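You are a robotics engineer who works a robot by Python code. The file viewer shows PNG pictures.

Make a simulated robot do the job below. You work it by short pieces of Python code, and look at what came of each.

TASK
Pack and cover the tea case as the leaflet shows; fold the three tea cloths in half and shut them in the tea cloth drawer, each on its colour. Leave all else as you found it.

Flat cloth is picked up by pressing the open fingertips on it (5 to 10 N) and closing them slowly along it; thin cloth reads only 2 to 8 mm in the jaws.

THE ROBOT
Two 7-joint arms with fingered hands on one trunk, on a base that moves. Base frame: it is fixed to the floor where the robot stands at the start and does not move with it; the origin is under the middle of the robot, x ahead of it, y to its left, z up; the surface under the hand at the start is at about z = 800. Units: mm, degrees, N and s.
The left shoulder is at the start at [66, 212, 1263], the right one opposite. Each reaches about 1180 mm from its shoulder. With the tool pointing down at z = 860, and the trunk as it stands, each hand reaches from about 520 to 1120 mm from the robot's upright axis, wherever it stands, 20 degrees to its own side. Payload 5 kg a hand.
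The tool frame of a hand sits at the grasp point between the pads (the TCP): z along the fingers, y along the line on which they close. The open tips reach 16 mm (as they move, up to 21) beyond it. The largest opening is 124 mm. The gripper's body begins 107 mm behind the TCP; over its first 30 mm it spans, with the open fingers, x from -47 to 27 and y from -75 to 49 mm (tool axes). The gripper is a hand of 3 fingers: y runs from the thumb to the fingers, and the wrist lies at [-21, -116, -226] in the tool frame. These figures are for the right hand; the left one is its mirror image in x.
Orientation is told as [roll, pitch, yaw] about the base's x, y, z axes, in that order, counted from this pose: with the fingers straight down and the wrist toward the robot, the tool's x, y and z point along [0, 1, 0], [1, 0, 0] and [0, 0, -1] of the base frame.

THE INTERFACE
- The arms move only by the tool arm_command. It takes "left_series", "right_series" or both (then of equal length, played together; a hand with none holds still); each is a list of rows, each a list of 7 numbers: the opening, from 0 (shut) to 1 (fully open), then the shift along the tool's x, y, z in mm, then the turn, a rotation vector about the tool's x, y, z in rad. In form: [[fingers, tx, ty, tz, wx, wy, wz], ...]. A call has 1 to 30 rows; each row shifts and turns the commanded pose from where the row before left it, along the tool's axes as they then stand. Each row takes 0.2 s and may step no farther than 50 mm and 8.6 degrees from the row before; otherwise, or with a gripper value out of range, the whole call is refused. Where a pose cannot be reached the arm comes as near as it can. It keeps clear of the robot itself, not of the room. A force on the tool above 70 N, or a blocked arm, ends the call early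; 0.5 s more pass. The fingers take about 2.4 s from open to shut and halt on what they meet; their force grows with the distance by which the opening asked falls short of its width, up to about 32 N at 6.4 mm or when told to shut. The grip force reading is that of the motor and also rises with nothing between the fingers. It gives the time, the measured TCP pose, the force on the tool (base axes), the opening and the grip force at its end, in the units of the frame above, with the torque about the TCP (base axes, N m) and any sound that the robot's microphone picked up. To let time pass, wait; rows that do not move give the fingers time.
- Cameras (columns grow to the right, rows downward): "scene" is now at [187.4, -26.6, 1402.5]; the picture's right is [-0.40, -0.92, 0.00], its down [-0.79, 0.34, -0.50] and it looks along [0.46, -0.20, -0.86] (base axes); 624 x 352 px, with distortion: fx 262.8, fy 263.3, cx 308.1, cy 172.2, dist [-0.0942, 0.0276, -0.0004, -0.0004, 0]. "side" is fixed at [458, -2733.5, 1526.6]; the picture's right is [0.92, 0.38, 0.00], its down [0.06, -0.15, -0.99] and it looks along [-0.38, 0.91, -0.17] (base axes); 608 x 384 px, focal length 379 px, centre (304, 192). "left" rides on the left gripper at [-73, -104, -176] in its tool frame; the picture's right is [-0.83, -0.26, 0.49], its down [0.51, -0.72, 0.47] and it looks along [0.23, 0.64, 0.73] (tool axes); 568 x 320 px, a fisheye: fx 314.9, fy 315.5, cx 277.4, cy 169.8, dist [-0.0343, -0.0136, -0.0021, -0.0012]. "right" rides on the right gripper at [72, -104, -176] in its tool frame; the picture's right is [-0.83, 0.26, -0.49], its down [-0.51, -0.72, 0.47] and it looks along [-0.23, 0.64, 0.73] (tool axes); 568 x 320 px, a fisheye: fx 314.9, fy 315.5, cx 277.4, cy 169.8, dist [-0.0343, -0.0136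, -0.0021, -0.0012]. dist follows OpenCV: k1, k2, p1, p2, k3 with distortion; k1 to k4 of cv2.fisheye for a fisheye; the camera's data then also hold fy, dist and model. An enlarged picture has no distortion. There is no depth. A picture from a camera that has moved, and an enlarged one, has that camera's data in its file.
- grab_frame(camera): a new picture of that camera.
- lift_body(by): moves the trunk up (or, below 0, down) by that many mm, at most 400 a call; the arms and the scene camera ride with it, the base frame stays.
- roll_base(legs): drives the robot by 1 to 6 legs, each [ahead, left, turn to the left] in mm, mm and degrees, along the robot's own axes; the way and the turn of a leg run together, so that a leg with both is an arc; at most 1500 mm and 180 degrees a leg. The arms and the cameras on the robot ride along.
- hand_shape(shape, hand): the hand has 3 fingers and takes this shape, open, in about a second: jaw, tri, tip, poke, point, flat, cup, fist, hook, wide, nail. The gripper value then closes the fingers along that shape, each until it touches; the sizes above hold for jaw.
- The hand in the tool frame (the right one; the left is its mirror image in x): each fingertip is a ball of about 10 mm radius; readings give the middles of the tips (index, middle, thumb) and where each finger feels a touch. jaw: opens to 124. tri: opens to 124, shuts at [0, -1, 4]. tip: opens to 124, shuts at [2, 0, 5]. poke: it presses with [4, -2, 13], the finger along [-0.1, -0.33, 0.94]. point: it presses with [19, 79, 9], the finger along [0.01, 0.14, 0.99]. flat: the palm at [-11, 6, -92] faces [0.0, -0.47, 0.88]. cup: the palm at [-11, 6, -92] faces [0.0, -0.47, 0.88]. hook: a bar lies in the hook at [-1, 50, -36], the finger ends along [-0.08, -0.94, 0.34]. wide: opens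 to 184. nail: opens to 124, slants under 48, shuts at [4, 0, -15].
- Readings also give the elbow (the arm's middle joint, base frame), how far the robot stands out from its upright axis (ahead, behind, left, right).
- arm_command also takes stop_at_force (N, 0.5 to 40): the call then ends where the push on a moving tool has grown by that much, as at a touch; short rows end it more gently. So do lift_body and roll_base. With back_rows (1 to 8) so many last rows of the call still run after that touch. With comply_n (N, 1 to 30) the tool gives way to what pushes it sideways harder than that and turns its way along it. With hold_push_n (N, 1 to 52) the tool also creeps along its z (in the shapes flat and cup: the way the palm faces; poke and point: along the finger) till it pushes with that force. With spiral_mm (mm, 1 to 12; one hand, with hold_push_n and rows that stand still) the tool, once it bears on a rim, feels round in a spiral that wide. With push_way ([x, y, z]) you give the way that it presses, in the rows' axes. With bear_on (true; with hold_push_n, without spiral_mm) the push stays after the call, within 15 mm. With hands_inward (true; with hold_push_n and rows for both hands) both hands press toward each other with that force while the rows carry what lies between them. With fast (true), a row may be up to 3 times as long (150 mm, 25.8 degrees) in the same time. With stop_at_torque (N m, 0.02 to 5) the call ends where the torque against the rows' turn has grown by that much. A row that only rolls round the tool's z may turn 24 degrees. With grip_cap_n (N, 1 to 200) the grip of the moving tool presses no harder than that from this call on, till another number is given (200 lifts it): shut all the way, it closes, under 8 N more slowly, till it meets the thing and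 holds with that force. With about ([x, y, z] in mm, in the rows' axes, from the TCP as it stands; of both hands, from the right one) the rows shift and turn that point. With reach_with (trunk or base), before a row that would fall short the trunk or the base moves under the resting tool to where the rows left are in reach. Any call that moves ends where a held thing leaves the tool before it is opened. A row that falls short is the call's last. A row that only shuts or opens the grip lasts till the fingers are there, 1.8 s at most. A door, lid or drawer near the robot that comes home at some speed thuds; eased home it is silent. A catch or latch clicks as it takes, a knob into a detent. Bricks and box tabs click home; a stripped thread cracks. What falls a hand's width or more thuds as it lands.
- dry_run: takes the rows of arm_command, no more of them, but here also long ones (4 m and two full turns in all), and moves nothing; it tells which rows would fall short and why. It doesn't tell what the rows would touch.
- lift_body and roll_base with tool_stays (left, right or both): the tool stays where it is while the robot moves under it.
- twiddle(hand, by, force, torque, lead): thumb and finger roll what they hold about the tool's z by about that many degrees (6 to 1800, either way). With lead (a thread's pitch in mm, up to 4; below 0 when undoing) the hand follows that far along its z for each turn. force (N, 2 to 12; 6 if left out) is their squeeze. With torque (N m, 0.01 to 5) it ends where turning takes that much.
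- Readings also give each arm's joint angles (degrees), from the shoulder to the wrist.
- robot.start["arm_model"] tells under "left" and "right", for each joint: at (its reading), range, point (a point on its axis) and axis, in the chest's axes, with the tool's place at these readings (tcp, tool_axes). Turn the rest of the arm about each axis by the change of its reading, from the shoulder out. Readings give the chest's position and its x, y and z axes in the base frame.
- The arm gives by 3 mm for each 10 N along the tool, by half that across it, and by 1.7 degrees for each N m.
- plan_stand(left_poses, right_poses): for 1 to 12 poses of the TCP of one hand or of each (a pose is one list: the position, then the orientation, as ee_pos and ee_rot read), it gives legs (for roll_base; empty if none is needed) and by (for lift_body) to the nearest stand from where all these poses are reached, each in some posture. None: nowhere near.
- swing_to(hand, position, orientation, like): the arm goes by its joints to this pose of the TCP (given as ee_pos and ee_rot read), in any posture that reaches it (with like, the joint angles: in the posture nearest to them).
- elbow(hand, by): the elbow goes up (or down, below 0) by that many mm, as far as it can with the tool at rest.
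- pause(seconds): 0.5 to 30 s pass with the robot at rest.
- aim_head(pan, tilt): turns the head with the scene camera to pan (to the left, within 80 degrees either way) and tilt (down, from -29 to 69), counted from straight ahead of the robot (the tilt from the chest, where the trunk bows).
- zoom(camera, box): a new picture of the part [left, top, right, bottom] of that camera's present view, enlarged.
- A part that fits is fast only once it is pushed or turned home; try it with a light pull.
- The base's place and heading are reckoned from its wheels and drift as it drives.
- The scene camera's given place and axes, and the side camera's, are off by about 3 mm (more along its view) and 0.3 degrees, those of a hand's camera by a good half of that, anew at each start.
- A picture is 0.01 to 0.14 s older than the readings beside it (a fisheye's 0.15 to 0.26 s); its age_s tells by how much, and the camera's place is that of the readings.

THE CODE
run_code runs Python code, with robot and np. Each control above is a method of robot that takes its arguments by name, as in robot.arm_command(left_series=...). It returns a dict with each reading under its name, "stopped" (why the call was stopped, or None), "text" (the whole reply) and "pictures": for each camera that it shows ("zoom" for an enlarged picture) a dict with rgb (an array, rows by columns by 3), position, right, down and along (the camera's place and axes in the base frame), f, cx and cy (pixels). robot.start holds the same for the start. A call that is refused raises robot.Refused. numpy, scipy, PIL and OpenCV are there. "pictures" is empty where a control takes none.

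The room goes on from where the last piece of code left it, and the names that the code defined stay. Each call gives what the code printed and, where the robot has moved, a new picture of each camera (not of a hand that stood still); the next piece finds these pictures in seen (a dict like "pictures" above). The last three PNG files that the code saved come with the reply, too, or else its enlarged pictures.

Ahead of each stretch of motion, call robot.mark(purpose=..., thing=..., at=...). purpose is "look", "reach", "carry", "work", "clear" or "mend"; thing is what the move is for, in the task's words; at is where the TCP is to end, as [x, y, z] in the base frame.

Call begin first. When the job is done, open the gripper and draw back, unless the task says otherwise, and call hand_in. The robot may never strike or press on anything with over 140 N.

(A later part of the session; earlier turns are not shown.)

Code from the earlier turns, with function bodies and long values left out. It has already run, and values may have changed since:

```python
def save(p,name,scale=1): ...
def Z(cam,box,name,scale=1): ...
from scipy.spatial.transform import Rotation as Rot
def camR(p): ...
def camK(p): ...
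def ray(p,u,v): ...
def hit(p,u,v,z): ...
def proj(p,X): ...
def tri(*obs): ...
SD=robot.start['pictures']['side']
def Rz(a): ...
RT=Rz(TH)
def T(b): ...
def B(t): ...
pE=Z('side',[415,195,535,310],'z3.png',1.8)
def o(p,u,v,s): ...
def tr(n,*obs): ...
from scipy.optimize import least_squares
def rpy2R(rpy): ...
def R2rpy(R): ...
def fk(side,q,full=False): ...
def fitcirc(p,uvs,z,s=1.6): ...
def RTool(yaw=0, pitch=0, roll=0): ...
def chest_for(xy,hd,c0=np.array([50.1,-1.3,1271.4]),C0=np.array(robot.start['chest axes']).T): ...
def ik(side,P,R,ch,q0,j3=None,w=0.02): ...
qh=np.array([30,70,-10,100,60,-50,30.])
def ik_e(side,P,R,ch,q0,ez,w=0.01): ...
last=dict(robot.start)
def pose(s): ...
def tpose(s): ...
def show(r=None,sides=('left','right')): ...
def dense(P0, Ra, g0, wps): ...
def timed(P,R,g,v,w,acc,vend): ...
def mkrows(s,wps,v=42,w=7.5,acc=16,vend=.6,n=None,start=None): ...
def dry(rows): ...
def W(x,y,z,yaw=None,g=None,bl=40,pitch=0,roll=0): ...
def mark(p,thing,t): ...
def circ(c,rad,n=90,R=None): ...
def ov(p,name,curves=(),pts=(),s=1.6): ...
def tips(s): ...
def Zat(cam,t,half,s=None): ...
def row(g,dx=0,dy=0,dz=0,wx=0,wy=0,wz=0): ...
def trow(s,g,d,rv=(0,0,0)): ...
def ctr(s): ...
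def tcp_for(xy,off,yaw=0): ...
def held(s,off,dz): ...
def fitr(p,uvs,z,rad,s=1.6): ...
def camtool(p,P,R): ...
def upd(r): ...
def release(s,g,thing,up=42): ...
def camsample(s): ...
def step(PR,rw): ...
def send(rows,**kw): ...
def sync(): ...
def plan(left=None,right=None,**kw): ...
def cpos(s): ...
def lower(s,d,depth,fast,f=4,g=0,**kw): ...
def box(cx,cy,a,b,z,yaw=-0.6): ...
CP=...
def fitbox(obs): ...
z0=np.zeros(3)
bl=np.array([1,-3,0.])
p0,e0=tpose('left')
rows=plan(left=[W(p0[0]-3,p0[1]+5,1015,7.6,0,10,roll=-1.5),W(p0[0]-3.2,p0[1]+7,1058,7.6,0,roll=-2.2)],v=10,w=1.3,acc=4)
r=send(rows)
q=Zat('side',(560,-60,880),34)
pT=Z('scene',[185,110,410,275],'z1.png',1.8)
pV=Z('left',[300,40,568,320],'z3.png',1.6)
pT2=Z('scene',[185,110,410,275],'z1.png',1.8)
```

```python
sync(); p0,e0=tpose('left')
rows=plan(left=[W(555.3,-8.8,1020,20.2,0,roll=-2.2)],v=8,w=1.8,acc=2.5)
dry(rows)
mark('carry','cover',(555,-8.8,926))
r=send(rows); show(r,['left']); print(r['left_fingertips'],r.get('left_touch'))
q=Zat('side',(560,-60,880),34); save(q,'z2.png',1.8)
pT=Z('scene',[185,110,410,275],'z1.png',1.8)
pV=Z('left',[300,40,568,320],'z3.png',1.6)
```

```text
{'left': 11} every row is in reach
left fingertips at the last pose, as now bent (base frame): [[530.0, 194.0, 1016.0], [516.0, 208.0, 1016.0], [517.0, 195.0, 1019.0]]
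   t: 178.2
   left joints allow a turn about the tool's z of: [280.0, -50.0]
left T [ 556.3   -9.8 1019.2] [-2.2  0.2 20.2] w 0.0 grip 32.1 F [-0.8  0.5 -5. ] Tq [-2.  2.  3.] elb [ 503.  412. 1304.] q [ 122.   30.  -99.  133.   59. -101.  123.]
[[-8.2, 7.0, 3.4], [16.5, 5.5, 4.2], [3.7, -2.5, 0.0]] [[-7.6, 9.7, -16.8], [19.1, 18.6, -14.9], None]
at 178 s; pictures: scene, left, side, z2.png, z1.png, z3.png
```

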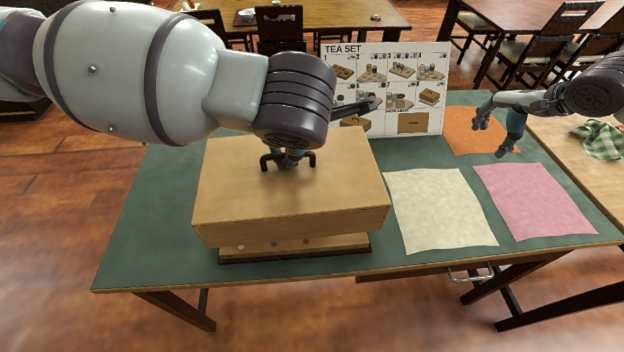

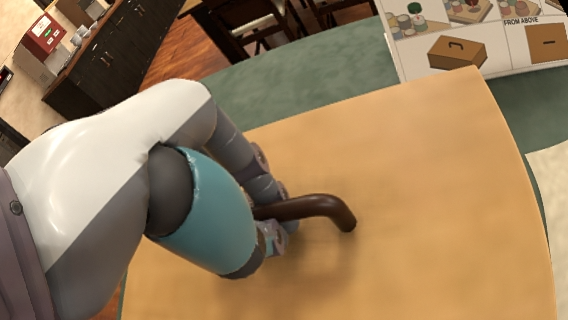

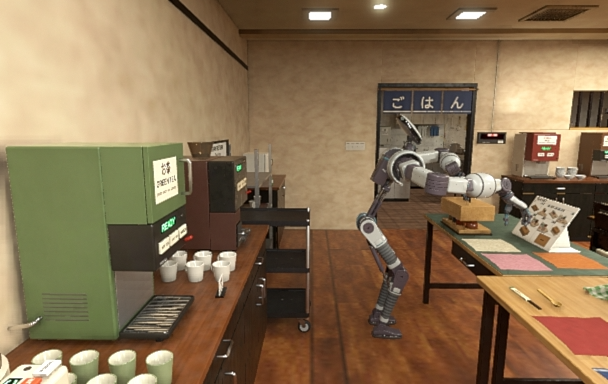

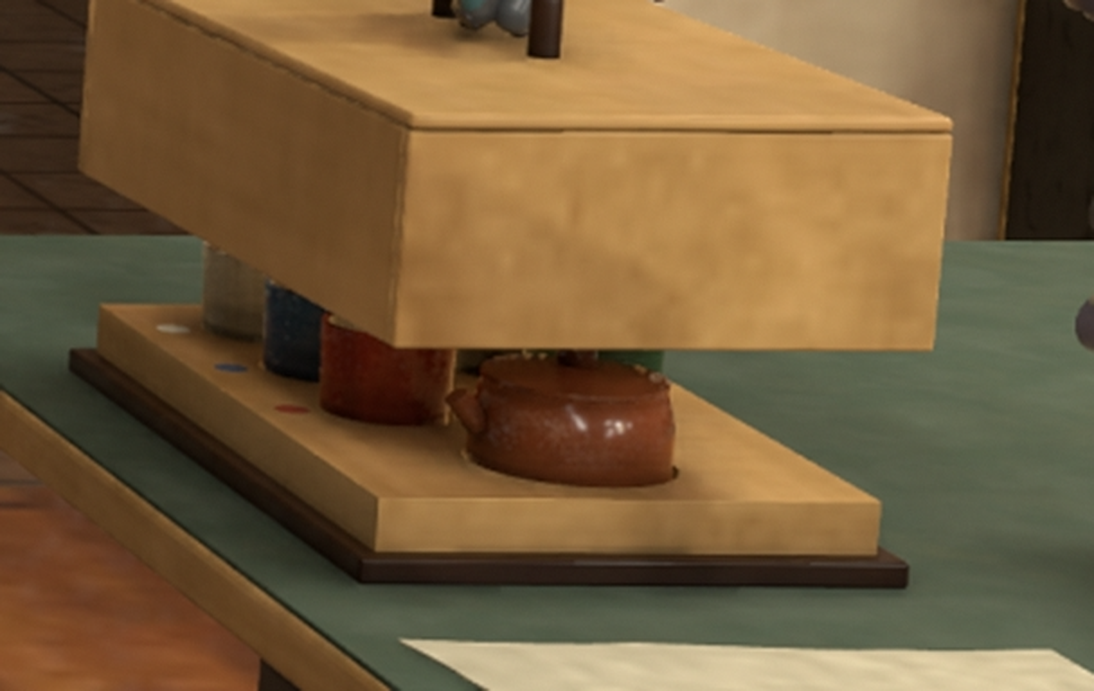

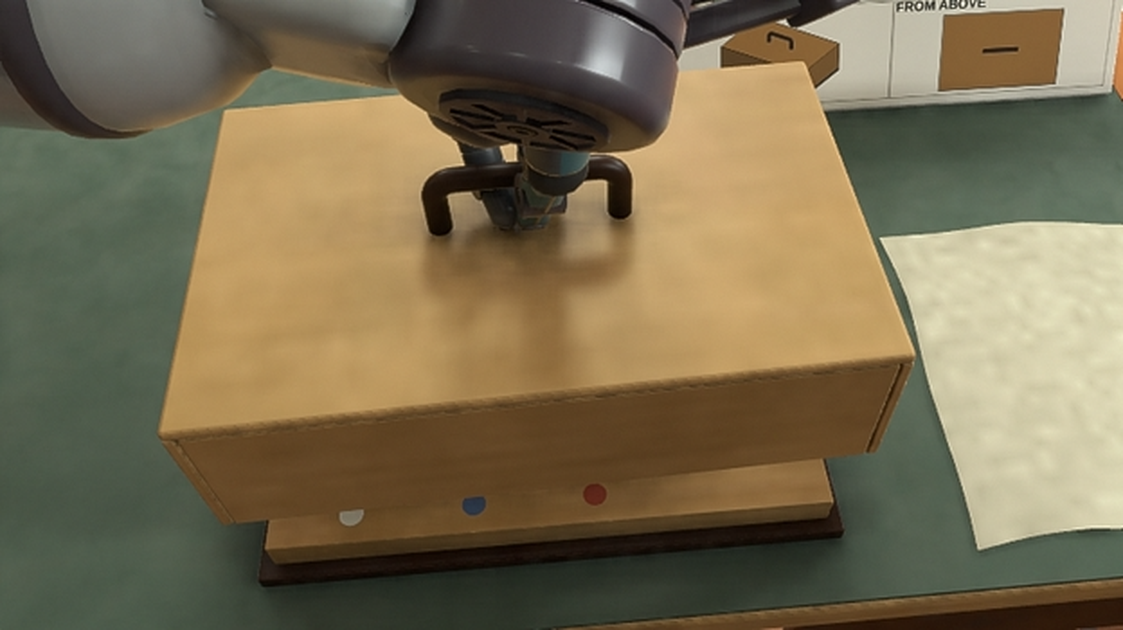

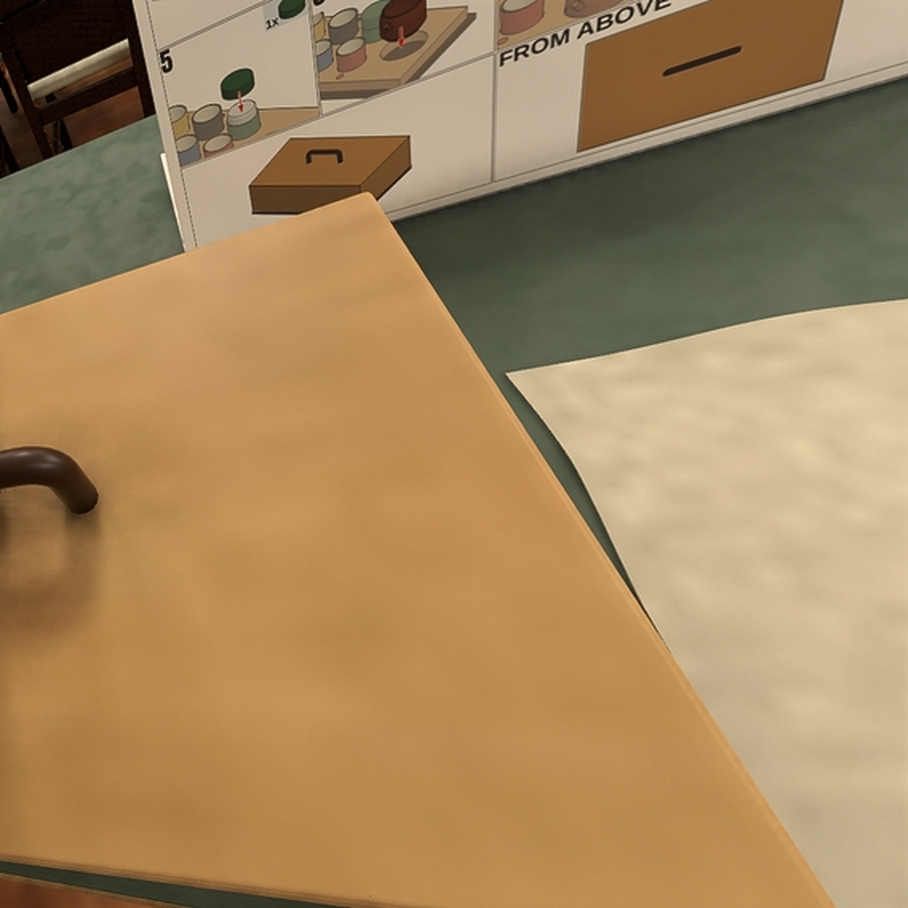

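```python
TR={k:np.array(v) for k,v in dict(FR=(452.9,-177.6,838),BR=(663.0,-179.9,838),FL=(456.6,172.3,838),bFL=(448.8,183.0,800),bFR=(444.7,-188.7,800)).items()}
def pxoff(p,s,pts):
    d=np.array([np.array([u,v])-((proj(p,B(TR[n]))[0]+.5)*s-.5) for n,u,v in pts]); print('offs',d.round(1).tolist()); return d.mean(0)
def fitrel(groups):
    obs=[]
    for p,s,ref,pts in groups:
        d=pxoff(p,s,ref)
        obs+=[(n,p,u-d[0],v-d[1],s,z0) for n,u,v in pts]
    return fitbox(obs)
xb=fitrel([(q,1.8,[('FR',378,497),('BR',880,502),('FL',100,305)],[('bFR',395,348),('bFL',79,173),('tFR',411,114),('tBR',952,119)]),
           (pT,1.8,[('bFL',262,586),('bFR',842,537),('FR',833,503),('FL',267,550)],[('tFL',158,434),('tFR',916,354),('bFL',222,524),('bFR',876,452),('tBR',805,61),('tBL',223,110)])])
```

```text
offs [[-23.6, -4.1], [-23.9, -3.7], [-30.5, -3.2]]
offs [[-0.1, -0.7], [-1.1, -0.3], [-0.9, 1.3], [2.1, 0.9]]
cover bottom centre, r,p,y [559.98, -4.35, 903.77, -0.5, 0.45, 1.13] res [0.5 2.6 0.3 1.4 0.4 0.6 1.  0.5 0.9 0.5]
at 178 s; pictures: none, as the robot has not moved
```

```python
c0=cpos('left')
rows=plan(left=[W(c0[0]-0.2,c0[1]+0.6,c0[2]-58,18.5,0,roll=-2.0)],v=9,w=0.5,acc=2.5)
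r=send(rows,stop_at_force=3); show(r,['left']); print(r['left_fingertips'],r.get('left_touch'))
q=Zat('side',(560,-60,880),34); save(q,'z2.png',1.8)
pT=Z('scene',[195,130,400,275],'z1.png',1.8)
```

```text
t: 181.3
   left joints allow a turn about the tool's z of: [90.0, -50.0]
left T [555.8  -8.  961.1] [-2.3  0.2 18.6] w 0.0 grip 32.4 F [-0.6 -0.3 -5.5] Tq [ 6.  1. -4.] elb [ 504.  413. 1273.] q [ 117.   30. -104.  132.   51.  -98.  124.]
[[-11.2, 5.6, 5.0], [14.4, 5.8, 3.7], [2.3, -2.0, 0.4]] [[-9.5, 8.2, -15.7], [17.0, 18.8, -14.9], [1.6, 0.6, -5.1]]
at 181 s; pictures: scene, left, side, z2.png, z1.png
```

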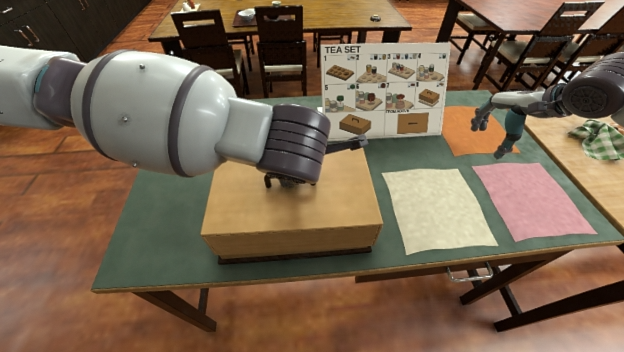

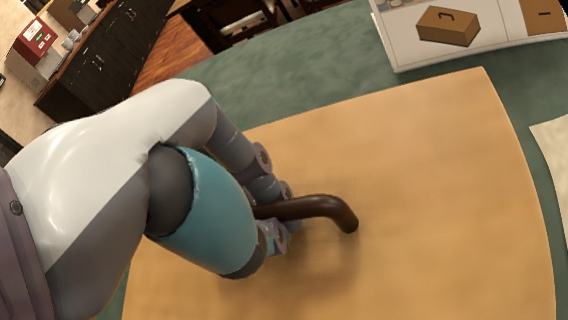

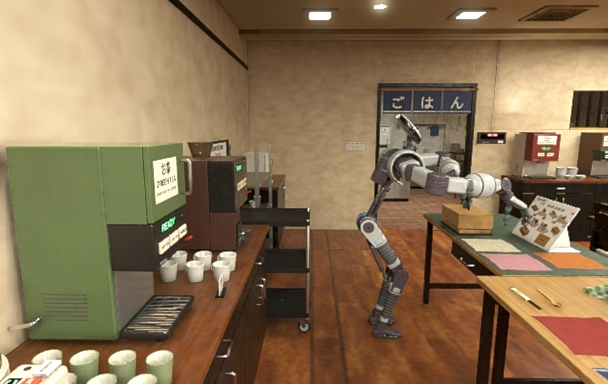

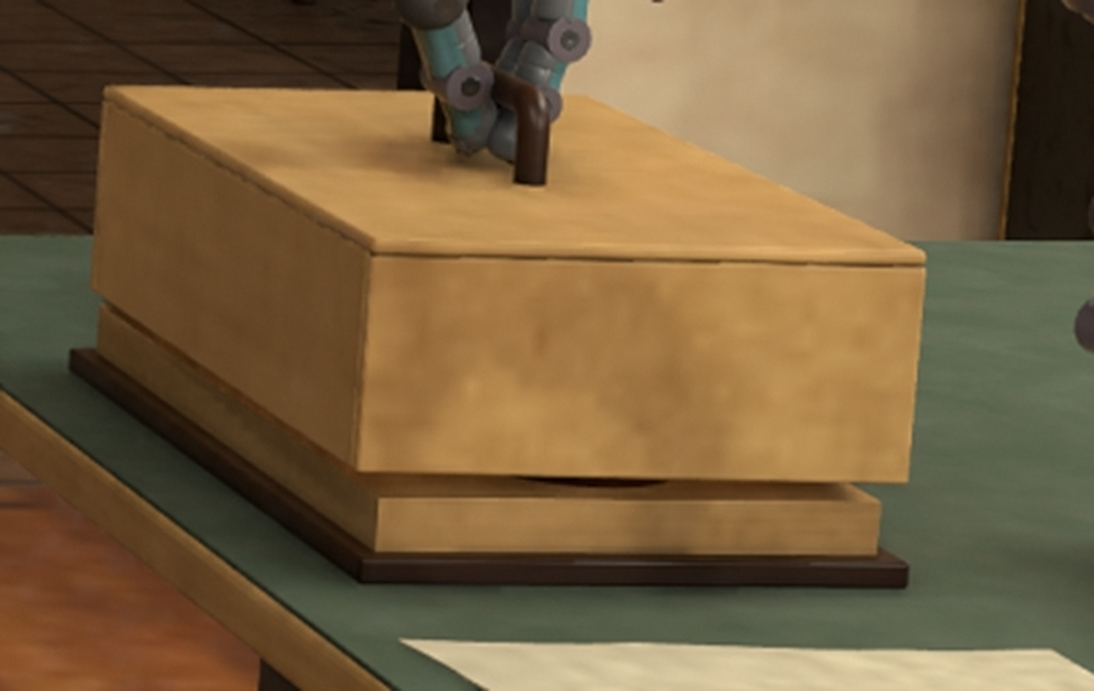

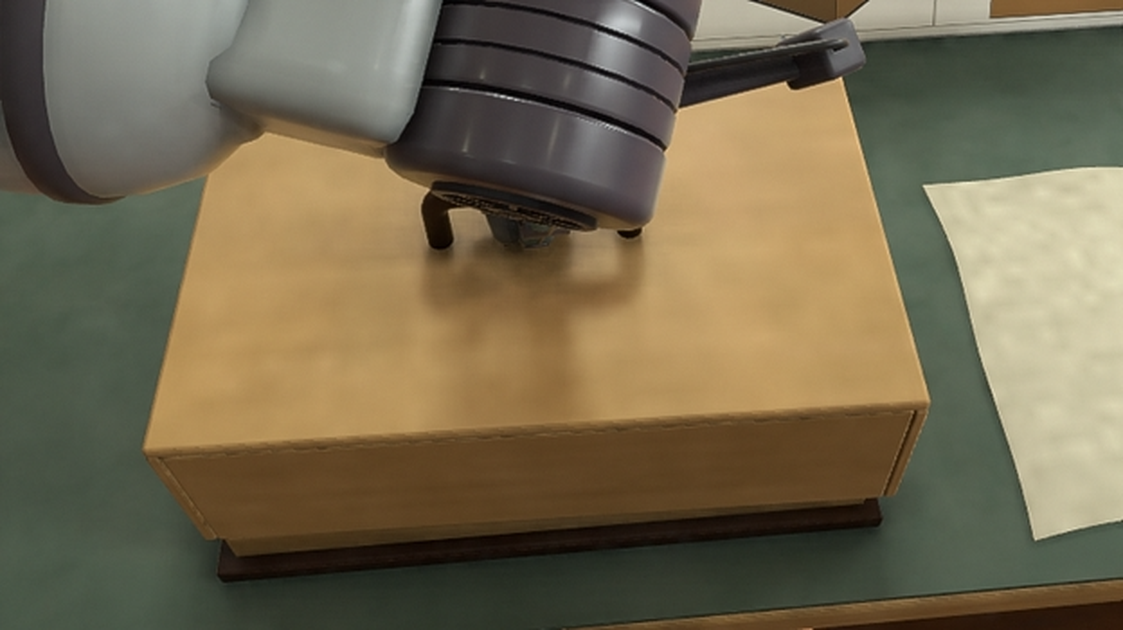

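```python
xb=fitrel([(q,1.8,[('FR',378,497),('BR',880,502),('FL',100,305)],[('bFR',358,471),('bFL',91,289),('tFR',373,240),('tBR',926,253),('tFL',104,86)]),
           (pT,1.8,[('bFL',221,582),('bFR',880,526)],[('tFL',142,451),('tFR',930,401),('bFL',204,540),('bFR',896,495)])])
print('right end centre by side:',(358+908)/2,(378+880)/2,'width',908-358,880-378)
```

```text
offs [[-23.6, -4.1], [-23.9, -3.7], [-30.5, -3.2]]
offs [[0.1, 0.2], [-0.8, 0.3]]
cover bottom centre, r,p,y [559.43, -6.55, 846.49, -1.12, 0.69, -1.9] res [0.4 1.1 0.6 1.7 1.7 1.3 0.6 1.5 1.3]
right end centre by side: 633.0 629.0 width 550 502
at 181 s; pictures: none, as the robot has not moved
```

```python
for zl_,zr_ in ((844,849),(846,846),(843,851)):
    a=T(hit(*o(pT,204,540,1.8),zl_)); b=T(hit(*o(pT,896,495,1.8),zr_)); print(a,b,np.linalg.norm(a-b),(a+b)/2)
print('want front corners', box(559.8,-3.8,112.5,183.3,838)[[0,40]]@RT)
pz=Z('scene',[205,225,265,272],'z1.png',1.8)
pz2=Z('scene',[335,215,395,262],'z2.png',1.8)
q3=Zat('side',(452,175,838),14); save(q3,'z3.png',1.6)
```

```text
[454.5 180.9 844. ] [ 441.3 -186.8  849. ] 367.99215787603555 [447.9  -2.9 846.5]
[453.6 180.3 846. ] [ 442.6 -187.7  846. ] 368.16704041171613 [448.1  -3.7 846. ]
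[455.  181.3 843. ] [ 440.5 -186.2  851. ] 367.7964917711647 [447.7  -2.5 847. ]
want front corners [[ 449.2  180.7  838. ]
 [ 445.4 -185.9  838. ]]
at 181 s; pictures: z1.png, z2.png, z3.png
```

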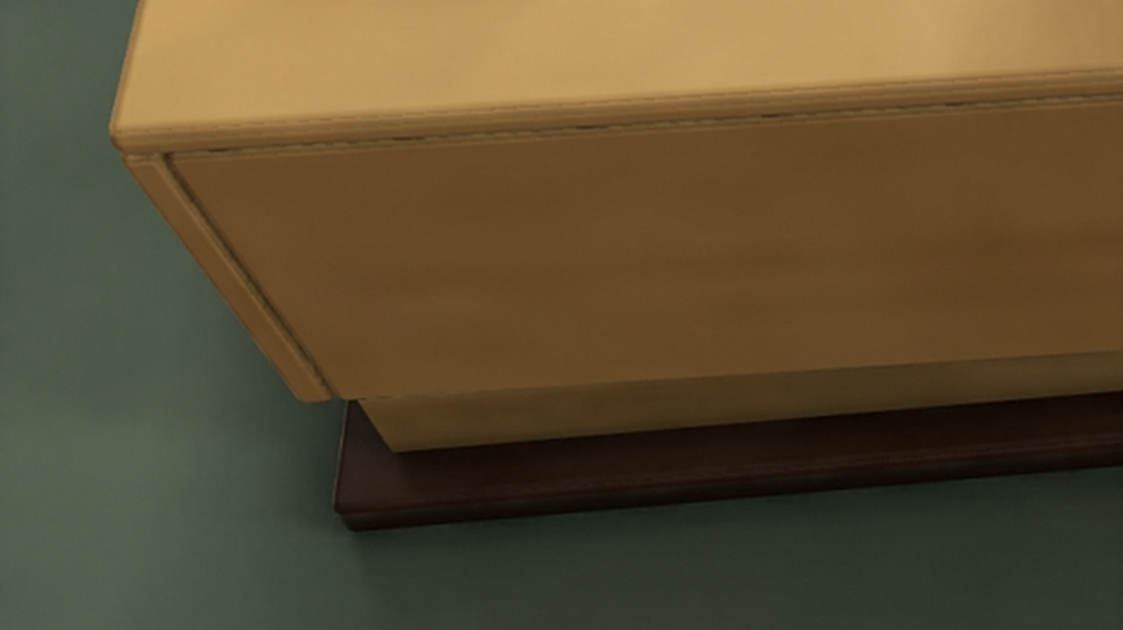

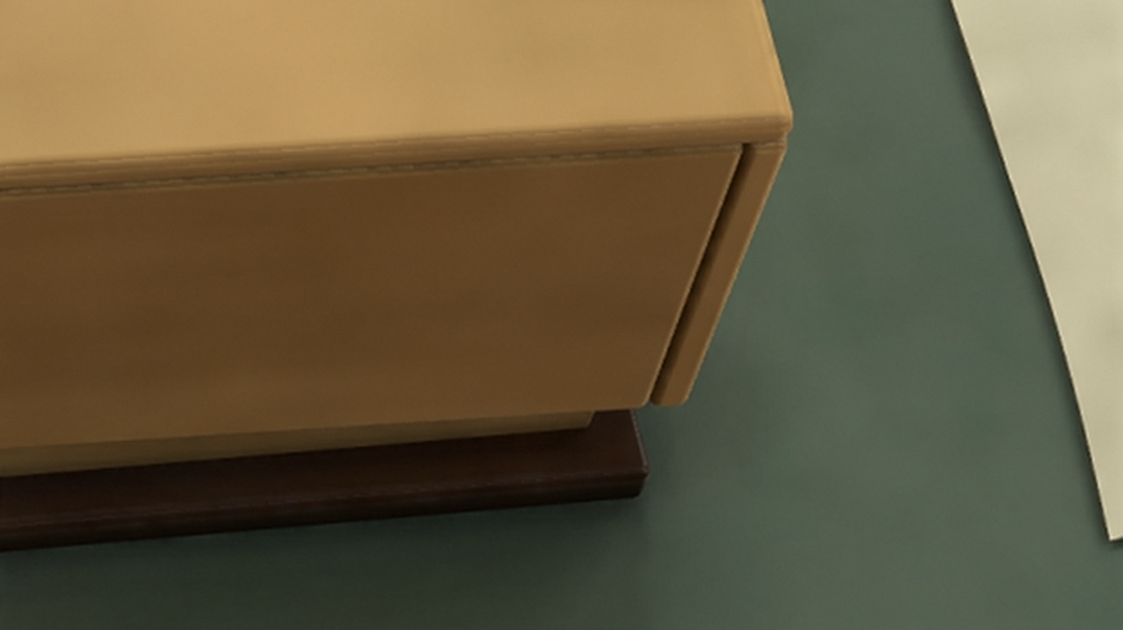

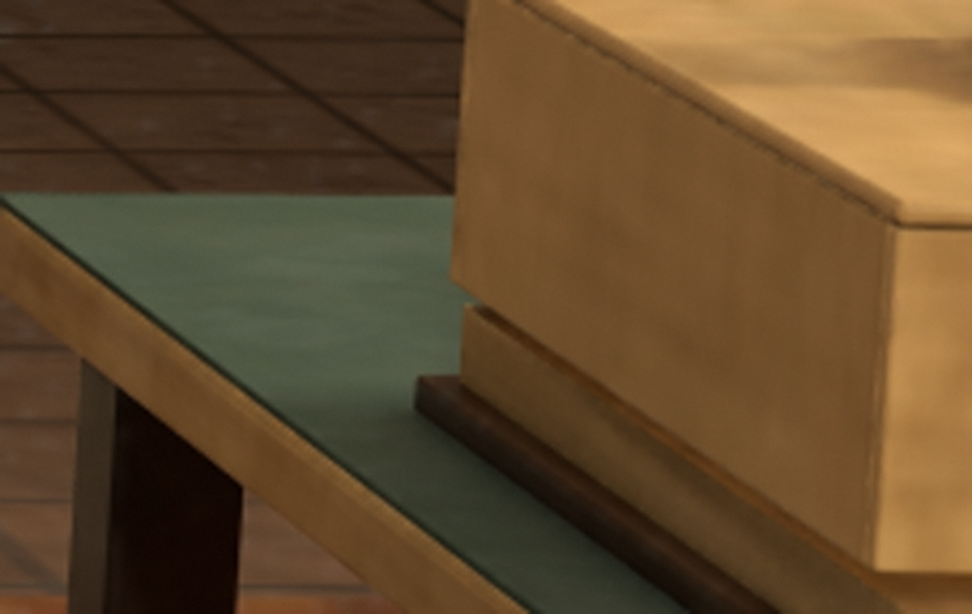

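```python
rows=[trow('left',0,(-0.4,0.1,0),(0,0,0.7)),trow('left',0,(-0.3,0,-1),(0,0,0.6)),trow('left',0,(0,0,-1))]+[trow('left',0,(0,0,-2))]*19
r=send({'left':rows},stop_at_force=3); show(r,['left']); print(r['left_fingertips'],r.get('left_touch'))
q=Zat('side',(560,-60,880),34); save(q,'z2.png',1.8)
pT=Z('scene',[195,130,400,275],'z1.png',1.8)
```

```text
STOPPED stopped in row 20 (left hand): the force on the tool changed by as much as was asked; the commanded pose now lies on the row's line, as far along as the tool got
   t: 185.8
   left joints allow a turn about the tool's z of: [90.0, -50.0]
   stopped in row 20 (left hand): the force on the tool changed by as much as was asked; the commanded pose now lies on the row's line, as far along as the tool got
left T [553.9  -8.2 927.9] [-2.1  0.1 19.8] w 0.0 grip 31.6 F [ 0.3  1.  -6.2] Tq [-2.  7. -3.] elb [ 507.  405. 1253.] q [ 115.   29. -106.  131.   48.  -98.  126.]
[[-11.2, 5.6, 5.0], [14.8, 6.0, 2.6], [2.5, -0.9, 0.5]] [[-9.1, 8.8, -16.7], [18.4, 19.1, -16.1], [0.1, 1.2, -5.0]]
at 186 s; pictures: scene, left, side, z2.png, z1.png
```

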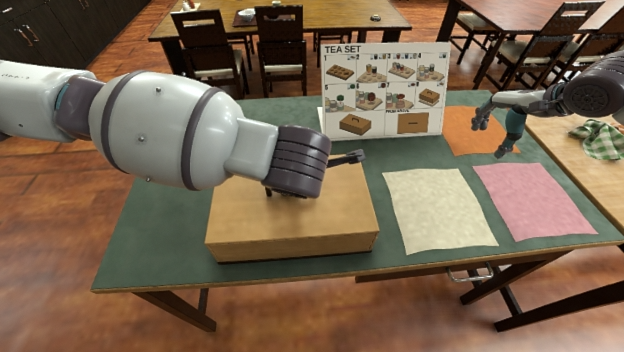

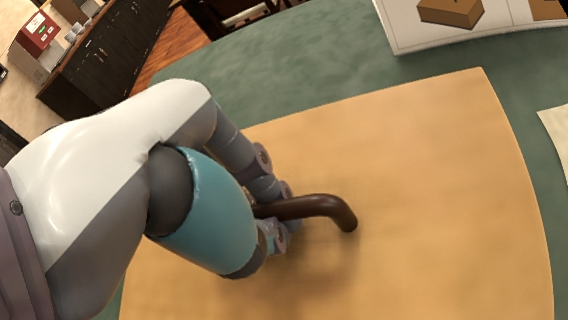

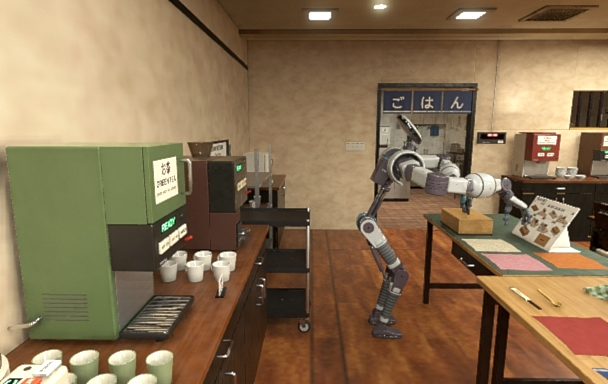

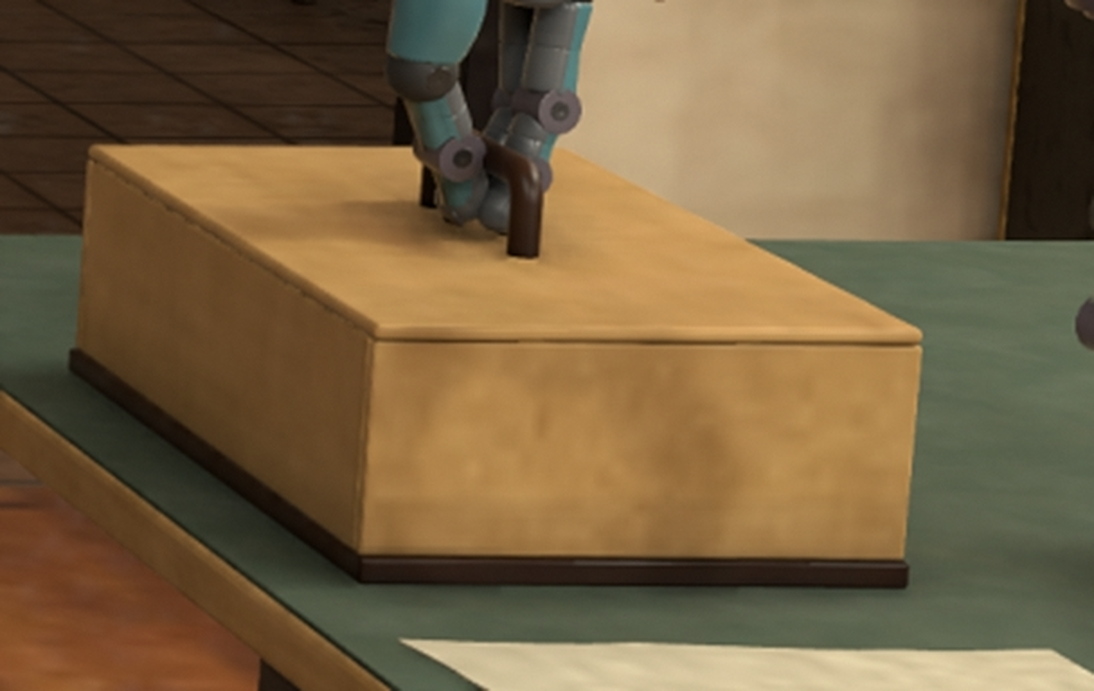

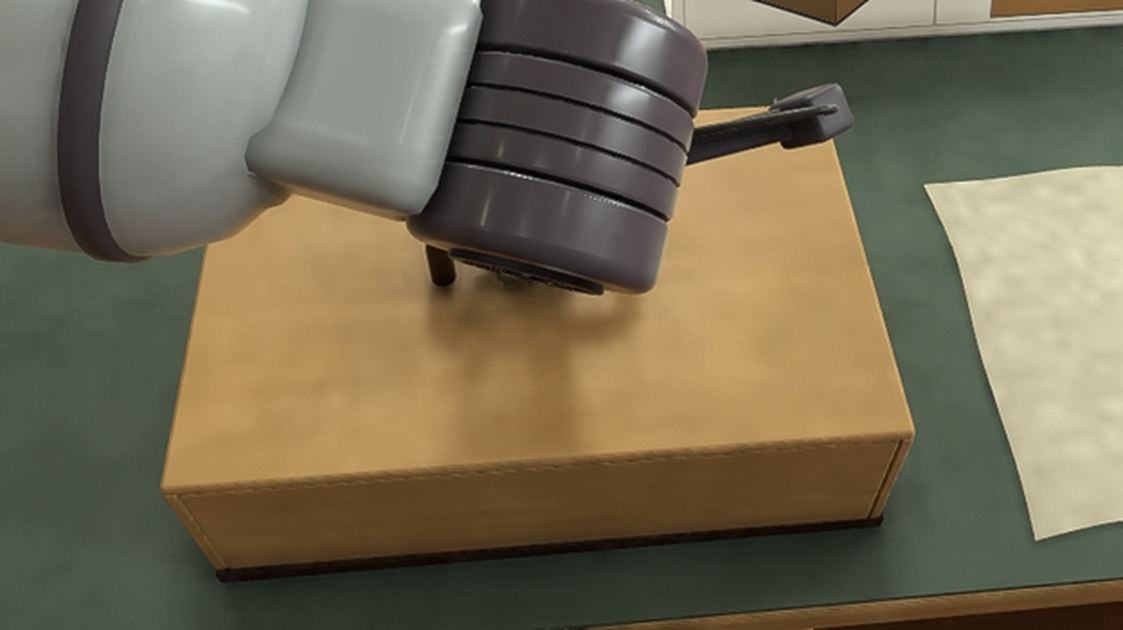

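```python
mark('clear','cover',(554,-8,1000))
r=send({'left':[trow('left',0,(0,0,-2)),row(0.42)]}); show(r,['left']); print(r['left_fingertips'],r.get('left_touch'))
pc=Z('scene',[375,95,624,265],'z1.png',1.8)
pd=Z('scene',[340,235,624,320],'z2.png',1.8)
q=Zat('side',(560,-60,880),34); save(q,'z3.png',1.8)
```

```text
t: 188.1
   left joints allow a turn about the tool's z of: [90.0, -50.0]
left T [554.3  -8.1 928.1] [-2.1 -0.2 20. ] w 60.1 grip 20.4 F [1.2 0.1 4.3] Tq [ 19. -17.  -1.] elb [ 508.  410. 1252.] q [ 115.   29. -106.  131.   48.  -98.  126.]
[[-7.8, 36.2, 5.1], [15.6, 43.9, 3.4], [-0.4, -38.7, 2.5]] [None, [21.7, 42.0, 15.3], None]
at 188 s; pictures: scene, left, side, z1.png, z2.png, z3.png
```

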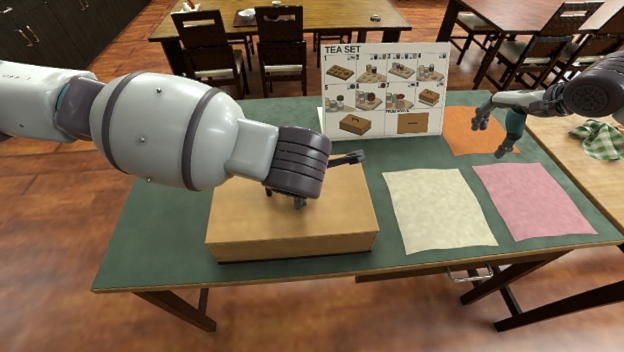

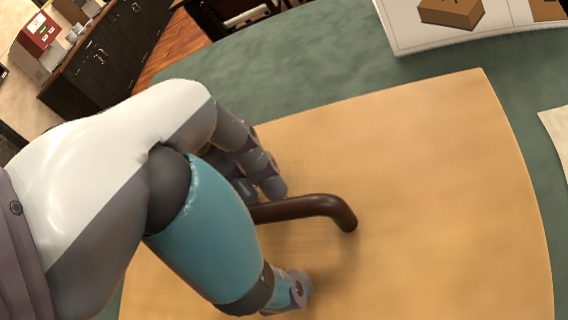

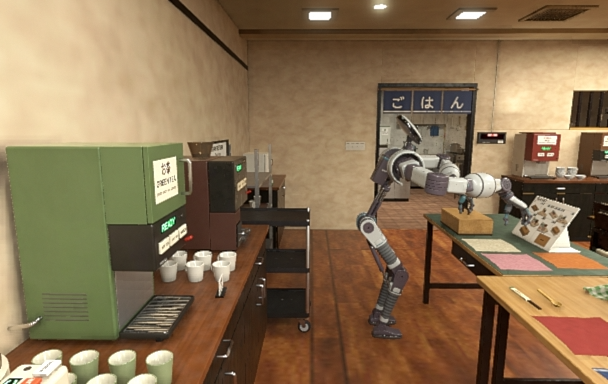

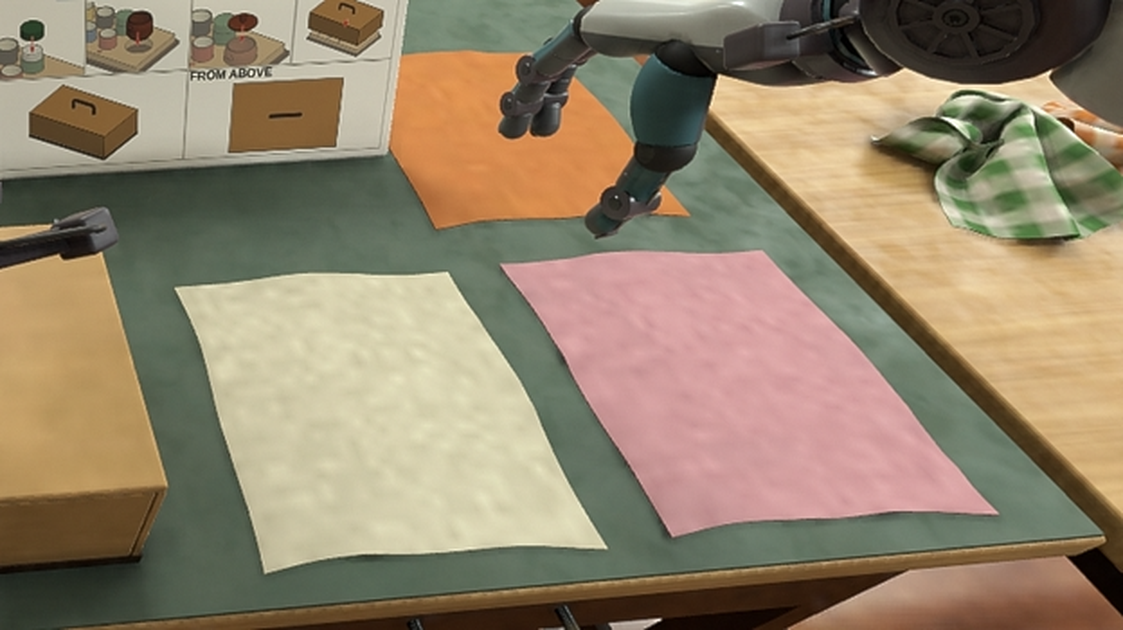

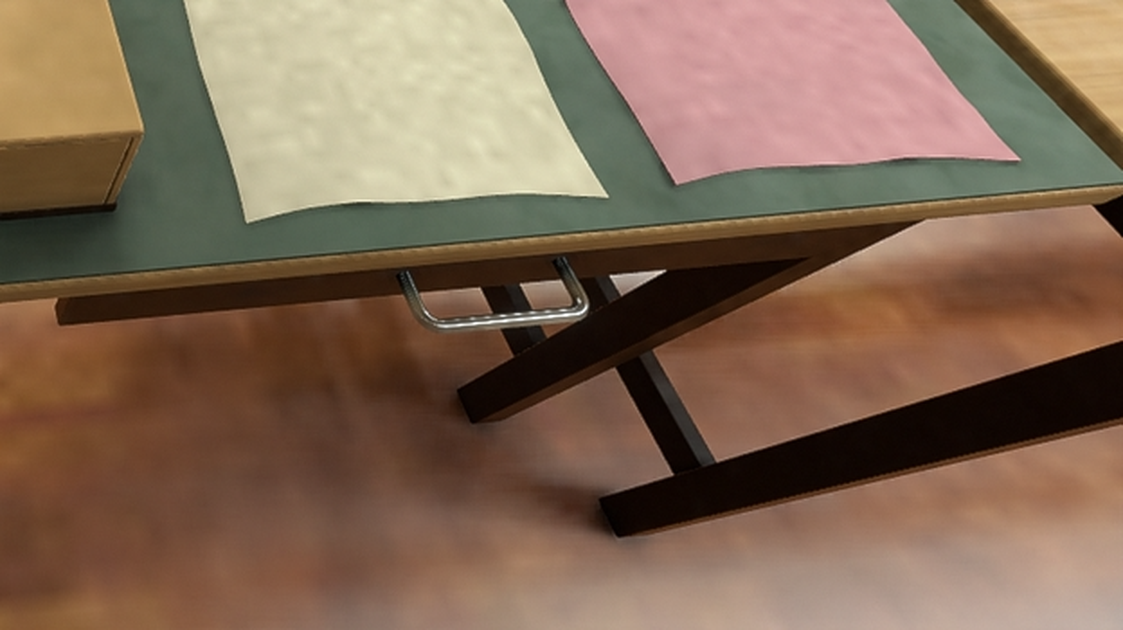

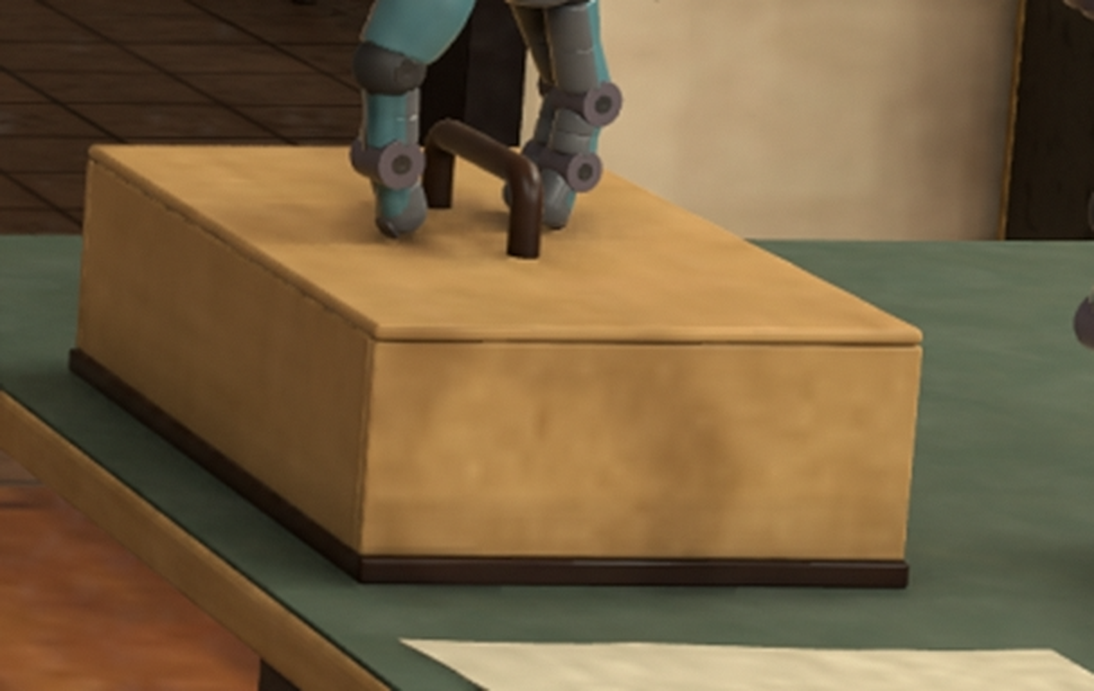

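```python
CL={}
CL['cream']=np.array([T(hit(*o(pc,u,v,1.8),802)) for u,v in [(266,573),(607,549),(448,272),(175,288)]])
CL['pink']=np.array([T(hit(*o(pc,u,v,1.8),802)) for u,v in [(672,536),(999,514),(765,250),(500,264)]])
CL['orange']=np.array([T(hit(*o(pc,u,v,1.8),802)) for u,v in [(436,228),(690,215)]])
print(CL)
print('table front',[T(hit(*o(pd,u,v,1.8),800)) for u,v in [(0,286),(600,232),(1123,184)]])
print('handle',[T(hit(*o(pd,u,v,1.8),713)) for u,v in [(404,274),(561,262),(445,326),(570,315)]],'drawer bottom left',T(hit(*o(pd,59,324,1.8),665)))
print('next table corner',T(hit(*o(pE,556,490,1.8),800)))
for n,uv in dict(cartFR=(305,331),counterfloor=(262,330),counter2=(250,380)).items(): print(n,T(hit(SD,*uv,0)))
print('counter top',T(hit(SD,268,226,900)),T(hit(SD,215,383,900)))
q=Z('side',[330,150,500,345],'z1.png',1.8)
ov(q,'z1.png',[[B((x,-100,z)) for z in range(0,1300,20)] for x in (0,100,200,300,405)]+[[B((x,-100,z)) for x in range(-100,420,20)] for z in (665,770)],s=1.8)
robot_r=Z('right',[0,100,420,320],'z2.png',1.6)
```

```text
{'cream': array([[ 427.3, -273.4,  802. ],
       [ 420.7, -521.7,  802. ],
       [ 682.1, -532.2,  802. ],
       [ 687.8, -282.2,  802. ]]), 'pink': array([[ 425.4, -574.1,  802. ],
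       [ 418.1, -823.5,  802. ],
       [ 679.3, -835.1,  802. ],
       [ 686.7, -583.7,  802. ]]), 'orange': array([[ 735.6, -546.8,  802. ],
       [ 728.4, -795.4,  802. ]])}
table front [array([ 402.9, -102.4,  800. ]), array([ 398.9, -504.2,  800. ]), array([ 395.7, -880.5,  800. ])]
handle [array([ 410.8, -412.8,  713. ]), array([ 408. , -532.6,  713. ]), array([ 372.8, -425.3,  713. ]), array([ 371.3, -517.9,  713. ])] drawer bottom left [ 414.4 -162.7  665. ]
next table corner [ 253.4 -908.9  800. ]
cartFR [-615.6  -40.5    0. ]
counterfloor [-945.3  -33.9    0. ]
counter2 [-941.2 -618.6    0. ]
counter top [-849.6 -333.8  900. ] [ -801.2 -1867.7   900. ]
at 188 s; pictures: z1.png, z2.png
```

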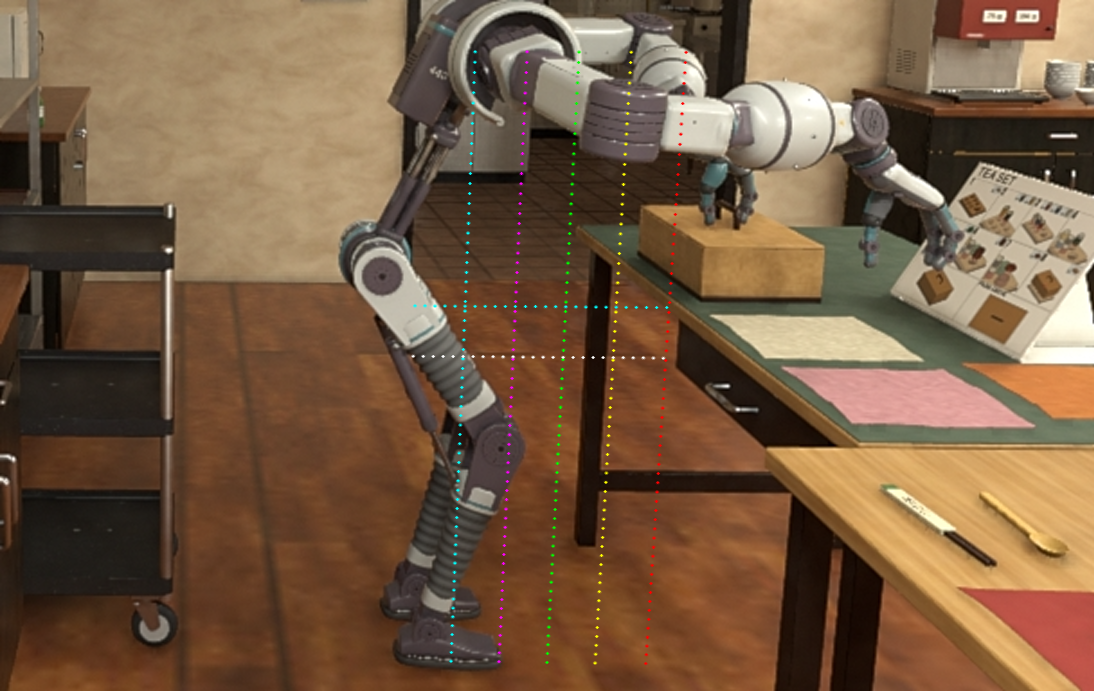

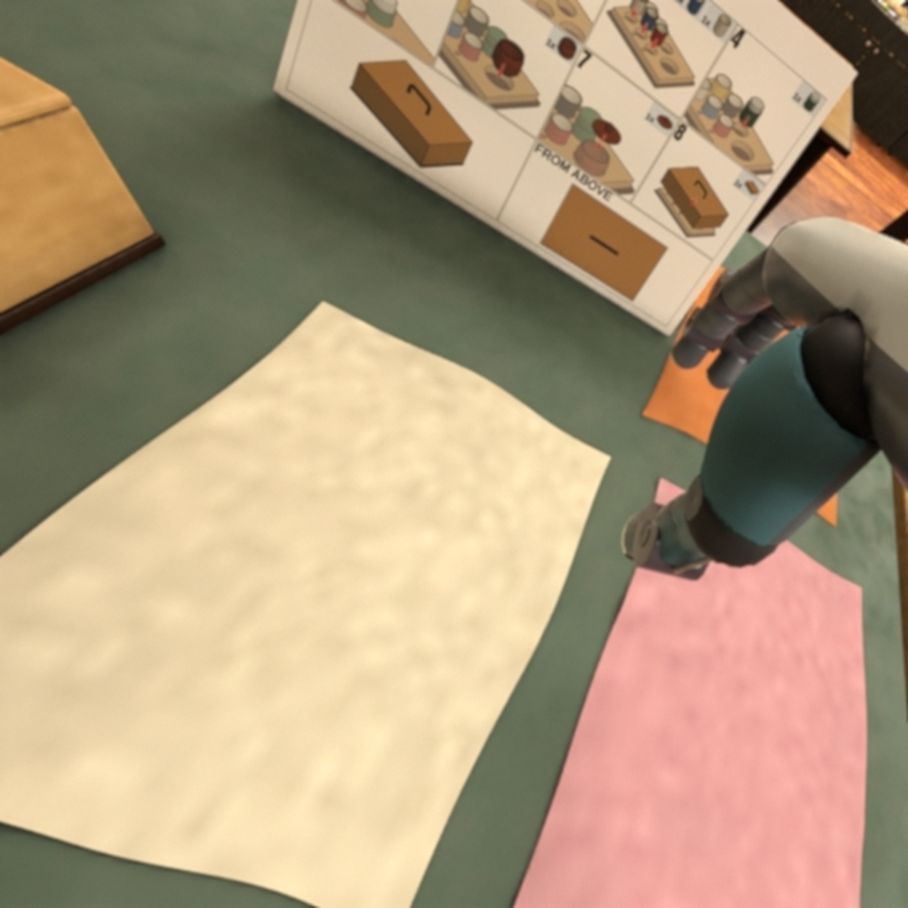

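```python
print(last['chest position'],last['robot x, y, heading'])
def test(bx,by,L,q0,ez=None):
    ch=chest_for(B([bx,by,0])[:2],20.6,c0=np.array([49,0,1272.]))
    for s,p in L:
        R=RTool(p[3],p[4] if len(p)>4 else 0)
        q,e,pts=(ik(s,B(p[:3]),R,ch,np.array(q0,float)) if ez is None else ik_e(s,B(p[:3]),R,ch,np.array(q0,float),ez))
        print(s,p,q.round(0),round(e,1),'elbow',T(pts[3]).round(0),'wrist',T(pts[5]).round(0))
L=[(s,(x,-471,713,0,-55)) for s in ('left','right') for x in (372,220,80)]
test(-230,-520,L,qh)
L=[('left',(655,-402,815,-90)),('right',(455,-402,815,90)),('right',(655,-402,815,90)),('left',(455,-402,815,-90)),('right',(650,-704,815,90)),('left',(450,-704,815,-90)),
   ('left',(160,-704,950,-90)),('left',(160,-500,950,-90)),('left',(160,-300,950,-90)),('right',(160,-402,950,90)),('right',(160,-650,950,90)),('left',(160,-330,690,-90)),('left',(160,-610,690,-90)),('right',(360,-330,690,90)),('right',(360,-610,690,90)),('right',(760,-670,815,0))]
test(-230,-520,L,qh)
```

```text
[45.0, 16.8, 1270.9] [0.1, 1.0, 20.5]
left (372, -471, 713, 0, -55) [  2. -12.  -7. 107.  15.   8. -29.] 0.0 elbow [-314. -412.  821.] wrist [ 121. -450.  747.]
left (220, -471, 713, 0, -55) [-16.  -6. -13. 116.  20.  18. -33.] 0.0 elbow [-445. -368.  882.] wrist [ -31. -450.  747.]
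left (80, -471, 713, 0, -55) [-30.   1. -20. 118.  23.  33. -36.] 0.0 elbow [-532. -305.  960.] wrist [-171. -450.  747.]
right (372, -471, 713, 0, -55) [  2. -20. -13. 102.  14.  12. -37.] 0.0 elbow [-307. -561.  838.] wrist [ 121. -492.  747.]
right (220, -471, 713, 0, -55) [-15. -13. -21. 110.  19.  21. -41.] 0.0 elbow [-435. -609.  887.] wrist [ -31. -492.  747.]
right (80, -471, 713, 0, -55) [-27.  -5. -28. 113.  21.  35. -43.] 0.0 elbow [-522. -674.  948.] wrist [-171. -492.  747.]
left (655, -402, 815, -90) [ 81.  16. -34.  49.  72. -86. -76.] 0.1 elbow [ 242. -201. 1026.] wrist [ 676. -286. 1040.]
right (455, -402, 815, 90) [ 70.  15. -51.  88.  67. -77. -40.] 0.0 elbow [ 179. -832.  944.] wrist [ 476. -518. 1040.]
right (655, -402, 815, 90) [ 86.  -4. -37.  36.  64. -77. -69.] 0.1 elbow [ 265. -681. 1057.] wrist [ 676. -518. 1040.]
left (455, -402, 815, -90) [ 62.  35. -38.  95.  78. -82. -53.] 0.0 elbow [107. -57. 955.] wrist [ 476. -286. 1040.]
right (650, -704, 815, 90) [ 81.  19. -33.  48.  74. -88. -80.] 0.1 elbow [ 231. -870. 1031.] wrist [ 671. -820. 1040.]
left (450, -704, 815, -90) [ 71.  10. -53.  85.  64. -76. -36.] 0.0 elbow [ 195. -255.  946.] wrist [ 471. -588. 1040.]
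left (160, -704, 950, -90) [ 69.  16. -62. 131.  56. -88.   3.] 0.0 elbow [ 178. -214.  937.] wrist [ 181. -588. 1176.]
left (160, -500, 950, -90) [ 59.  42. -44. 143.  72. -83. -10.] 0.0 elbow [ 70.  -8. 969.] wrist [ 181. -384. 1176.]
left (160, -300, 950, -90) [ 29.  72. -11. 141.  96. -70. -39.] 0.0 elbow [-110.  143. 1110.] wrist [ 181. -184. 1176.]
right (160, -402, 950, 90) [ 67.  23. -58. 135.  61. -88.   0.] 0.0 elbow [ 151. -892.  939.] wrist [ 181. -518. 1175.]
right (160, -650, 950, 90) [ 49.  57. -31. 143.  84. -78. -24.] 0.0 elbow [  -29. -1124.  1021.] wrist [ 181. -766. 1175.]
left (160, -330, 690, -90) [ 26.  60. -37. 124.  74. -56. -52.] 0.0 elbow [-125.   94. 1005.] wrist [ 181. -214.  915.]
left (160, -610, 690, -90) [ 45.  31. -62. 120.  46. -66. -23.] 0.0 elbow [  2. -92. 868.] wrist [ 181. -494.  915.]
right (360, -330, 690, 90) [ 60.  12. -59.  89.  57. -67. -36.] 0.0 elbow [ 123. -804.  886.] wrist [ 381. -446.  915.]
right (360, -610, 690, 90) [ 51.  36. -44. 100.  72. -70. -54.] 0.0 elbow [  29. -995.  912.] wrist [ 381. -726.  915.]
right (760, -670, 815, 0) [ 79.  16. -41.  58.  26. -63.  26.] 0.0 elbow [ 228. -841. 1011.] wrist [ 644. -691. 1040.]
at 188 s; pictures: none, as the robot has not moved
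```

```python
sync(); p0=cpos('left')
rows=plan(left=[W(p0[0],p0[1],995,15,0.42,25),W(575,130,1005,0,0.3)])
mark('clear','cover',(575,130,1005))
r=send(rows); show(r,['left'])
print(r['robot x, y, heading'])
mark('reach','tea cloth drawer',(325,-400,1005))
r=upd(robot.roll_base(legs=[[-250,-530,0]])); show(r); print(r['robot x, y, heading'],T([*r['robot x, y, heading'][:2],0])); sync()
pc=Z('scene',[150,70,470,250],'z1.png',1.8)
```

```text
STOPPED stopped in row 2 (left hand): the held thing left the tool; the commanded pose is now the measured one
   t: 189.0
   left joints allow a turn about the tool's z of: [90.0, -50.0]
   stopped in row 2 (left hand): the held thing left the tool; the commanded pose is now the measured one
left T [554.3  -8.1 929.2] [-1.9 -0.2 19.9] w 47.7 grip 0.0 F [-1.1 -0.1  1.9] Tq [ 6. -1.  1.] elb [ 507.  408. 1251.] q [ 115.   29. -106.  131.   48.  -98.  126.]
[-0.0, 1.0, 20.5]
   t: 197.0
   heard: thud, thud, thud, thud
left T [ 296.1 -527.3  928.4] [-2.  -0.2 20.9] w 51.5 grip 0.2 F [ 0.4 -0.7 -0.7] Tq [4. 2. 0.] elb [ 243. -116. 1252.] q [ 115.   29. -106.  131.   48.  -98.  126.]
right T [  389.2 -1039.    971.5] [0. 0. 1.] w 80.6 grip 0.1 F [-0.1  0.7  0.6] Tq [-6. -1. -3.] elb [ -143. -1215.  1229.] q [ 44.  86. -24. 113.  67. -53.  30.]
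[-47.2, -586.8, 21.6] [-255.7 -530.2    0. ]
at 197 s; pictures: scene, right, left, side, z1.png
```

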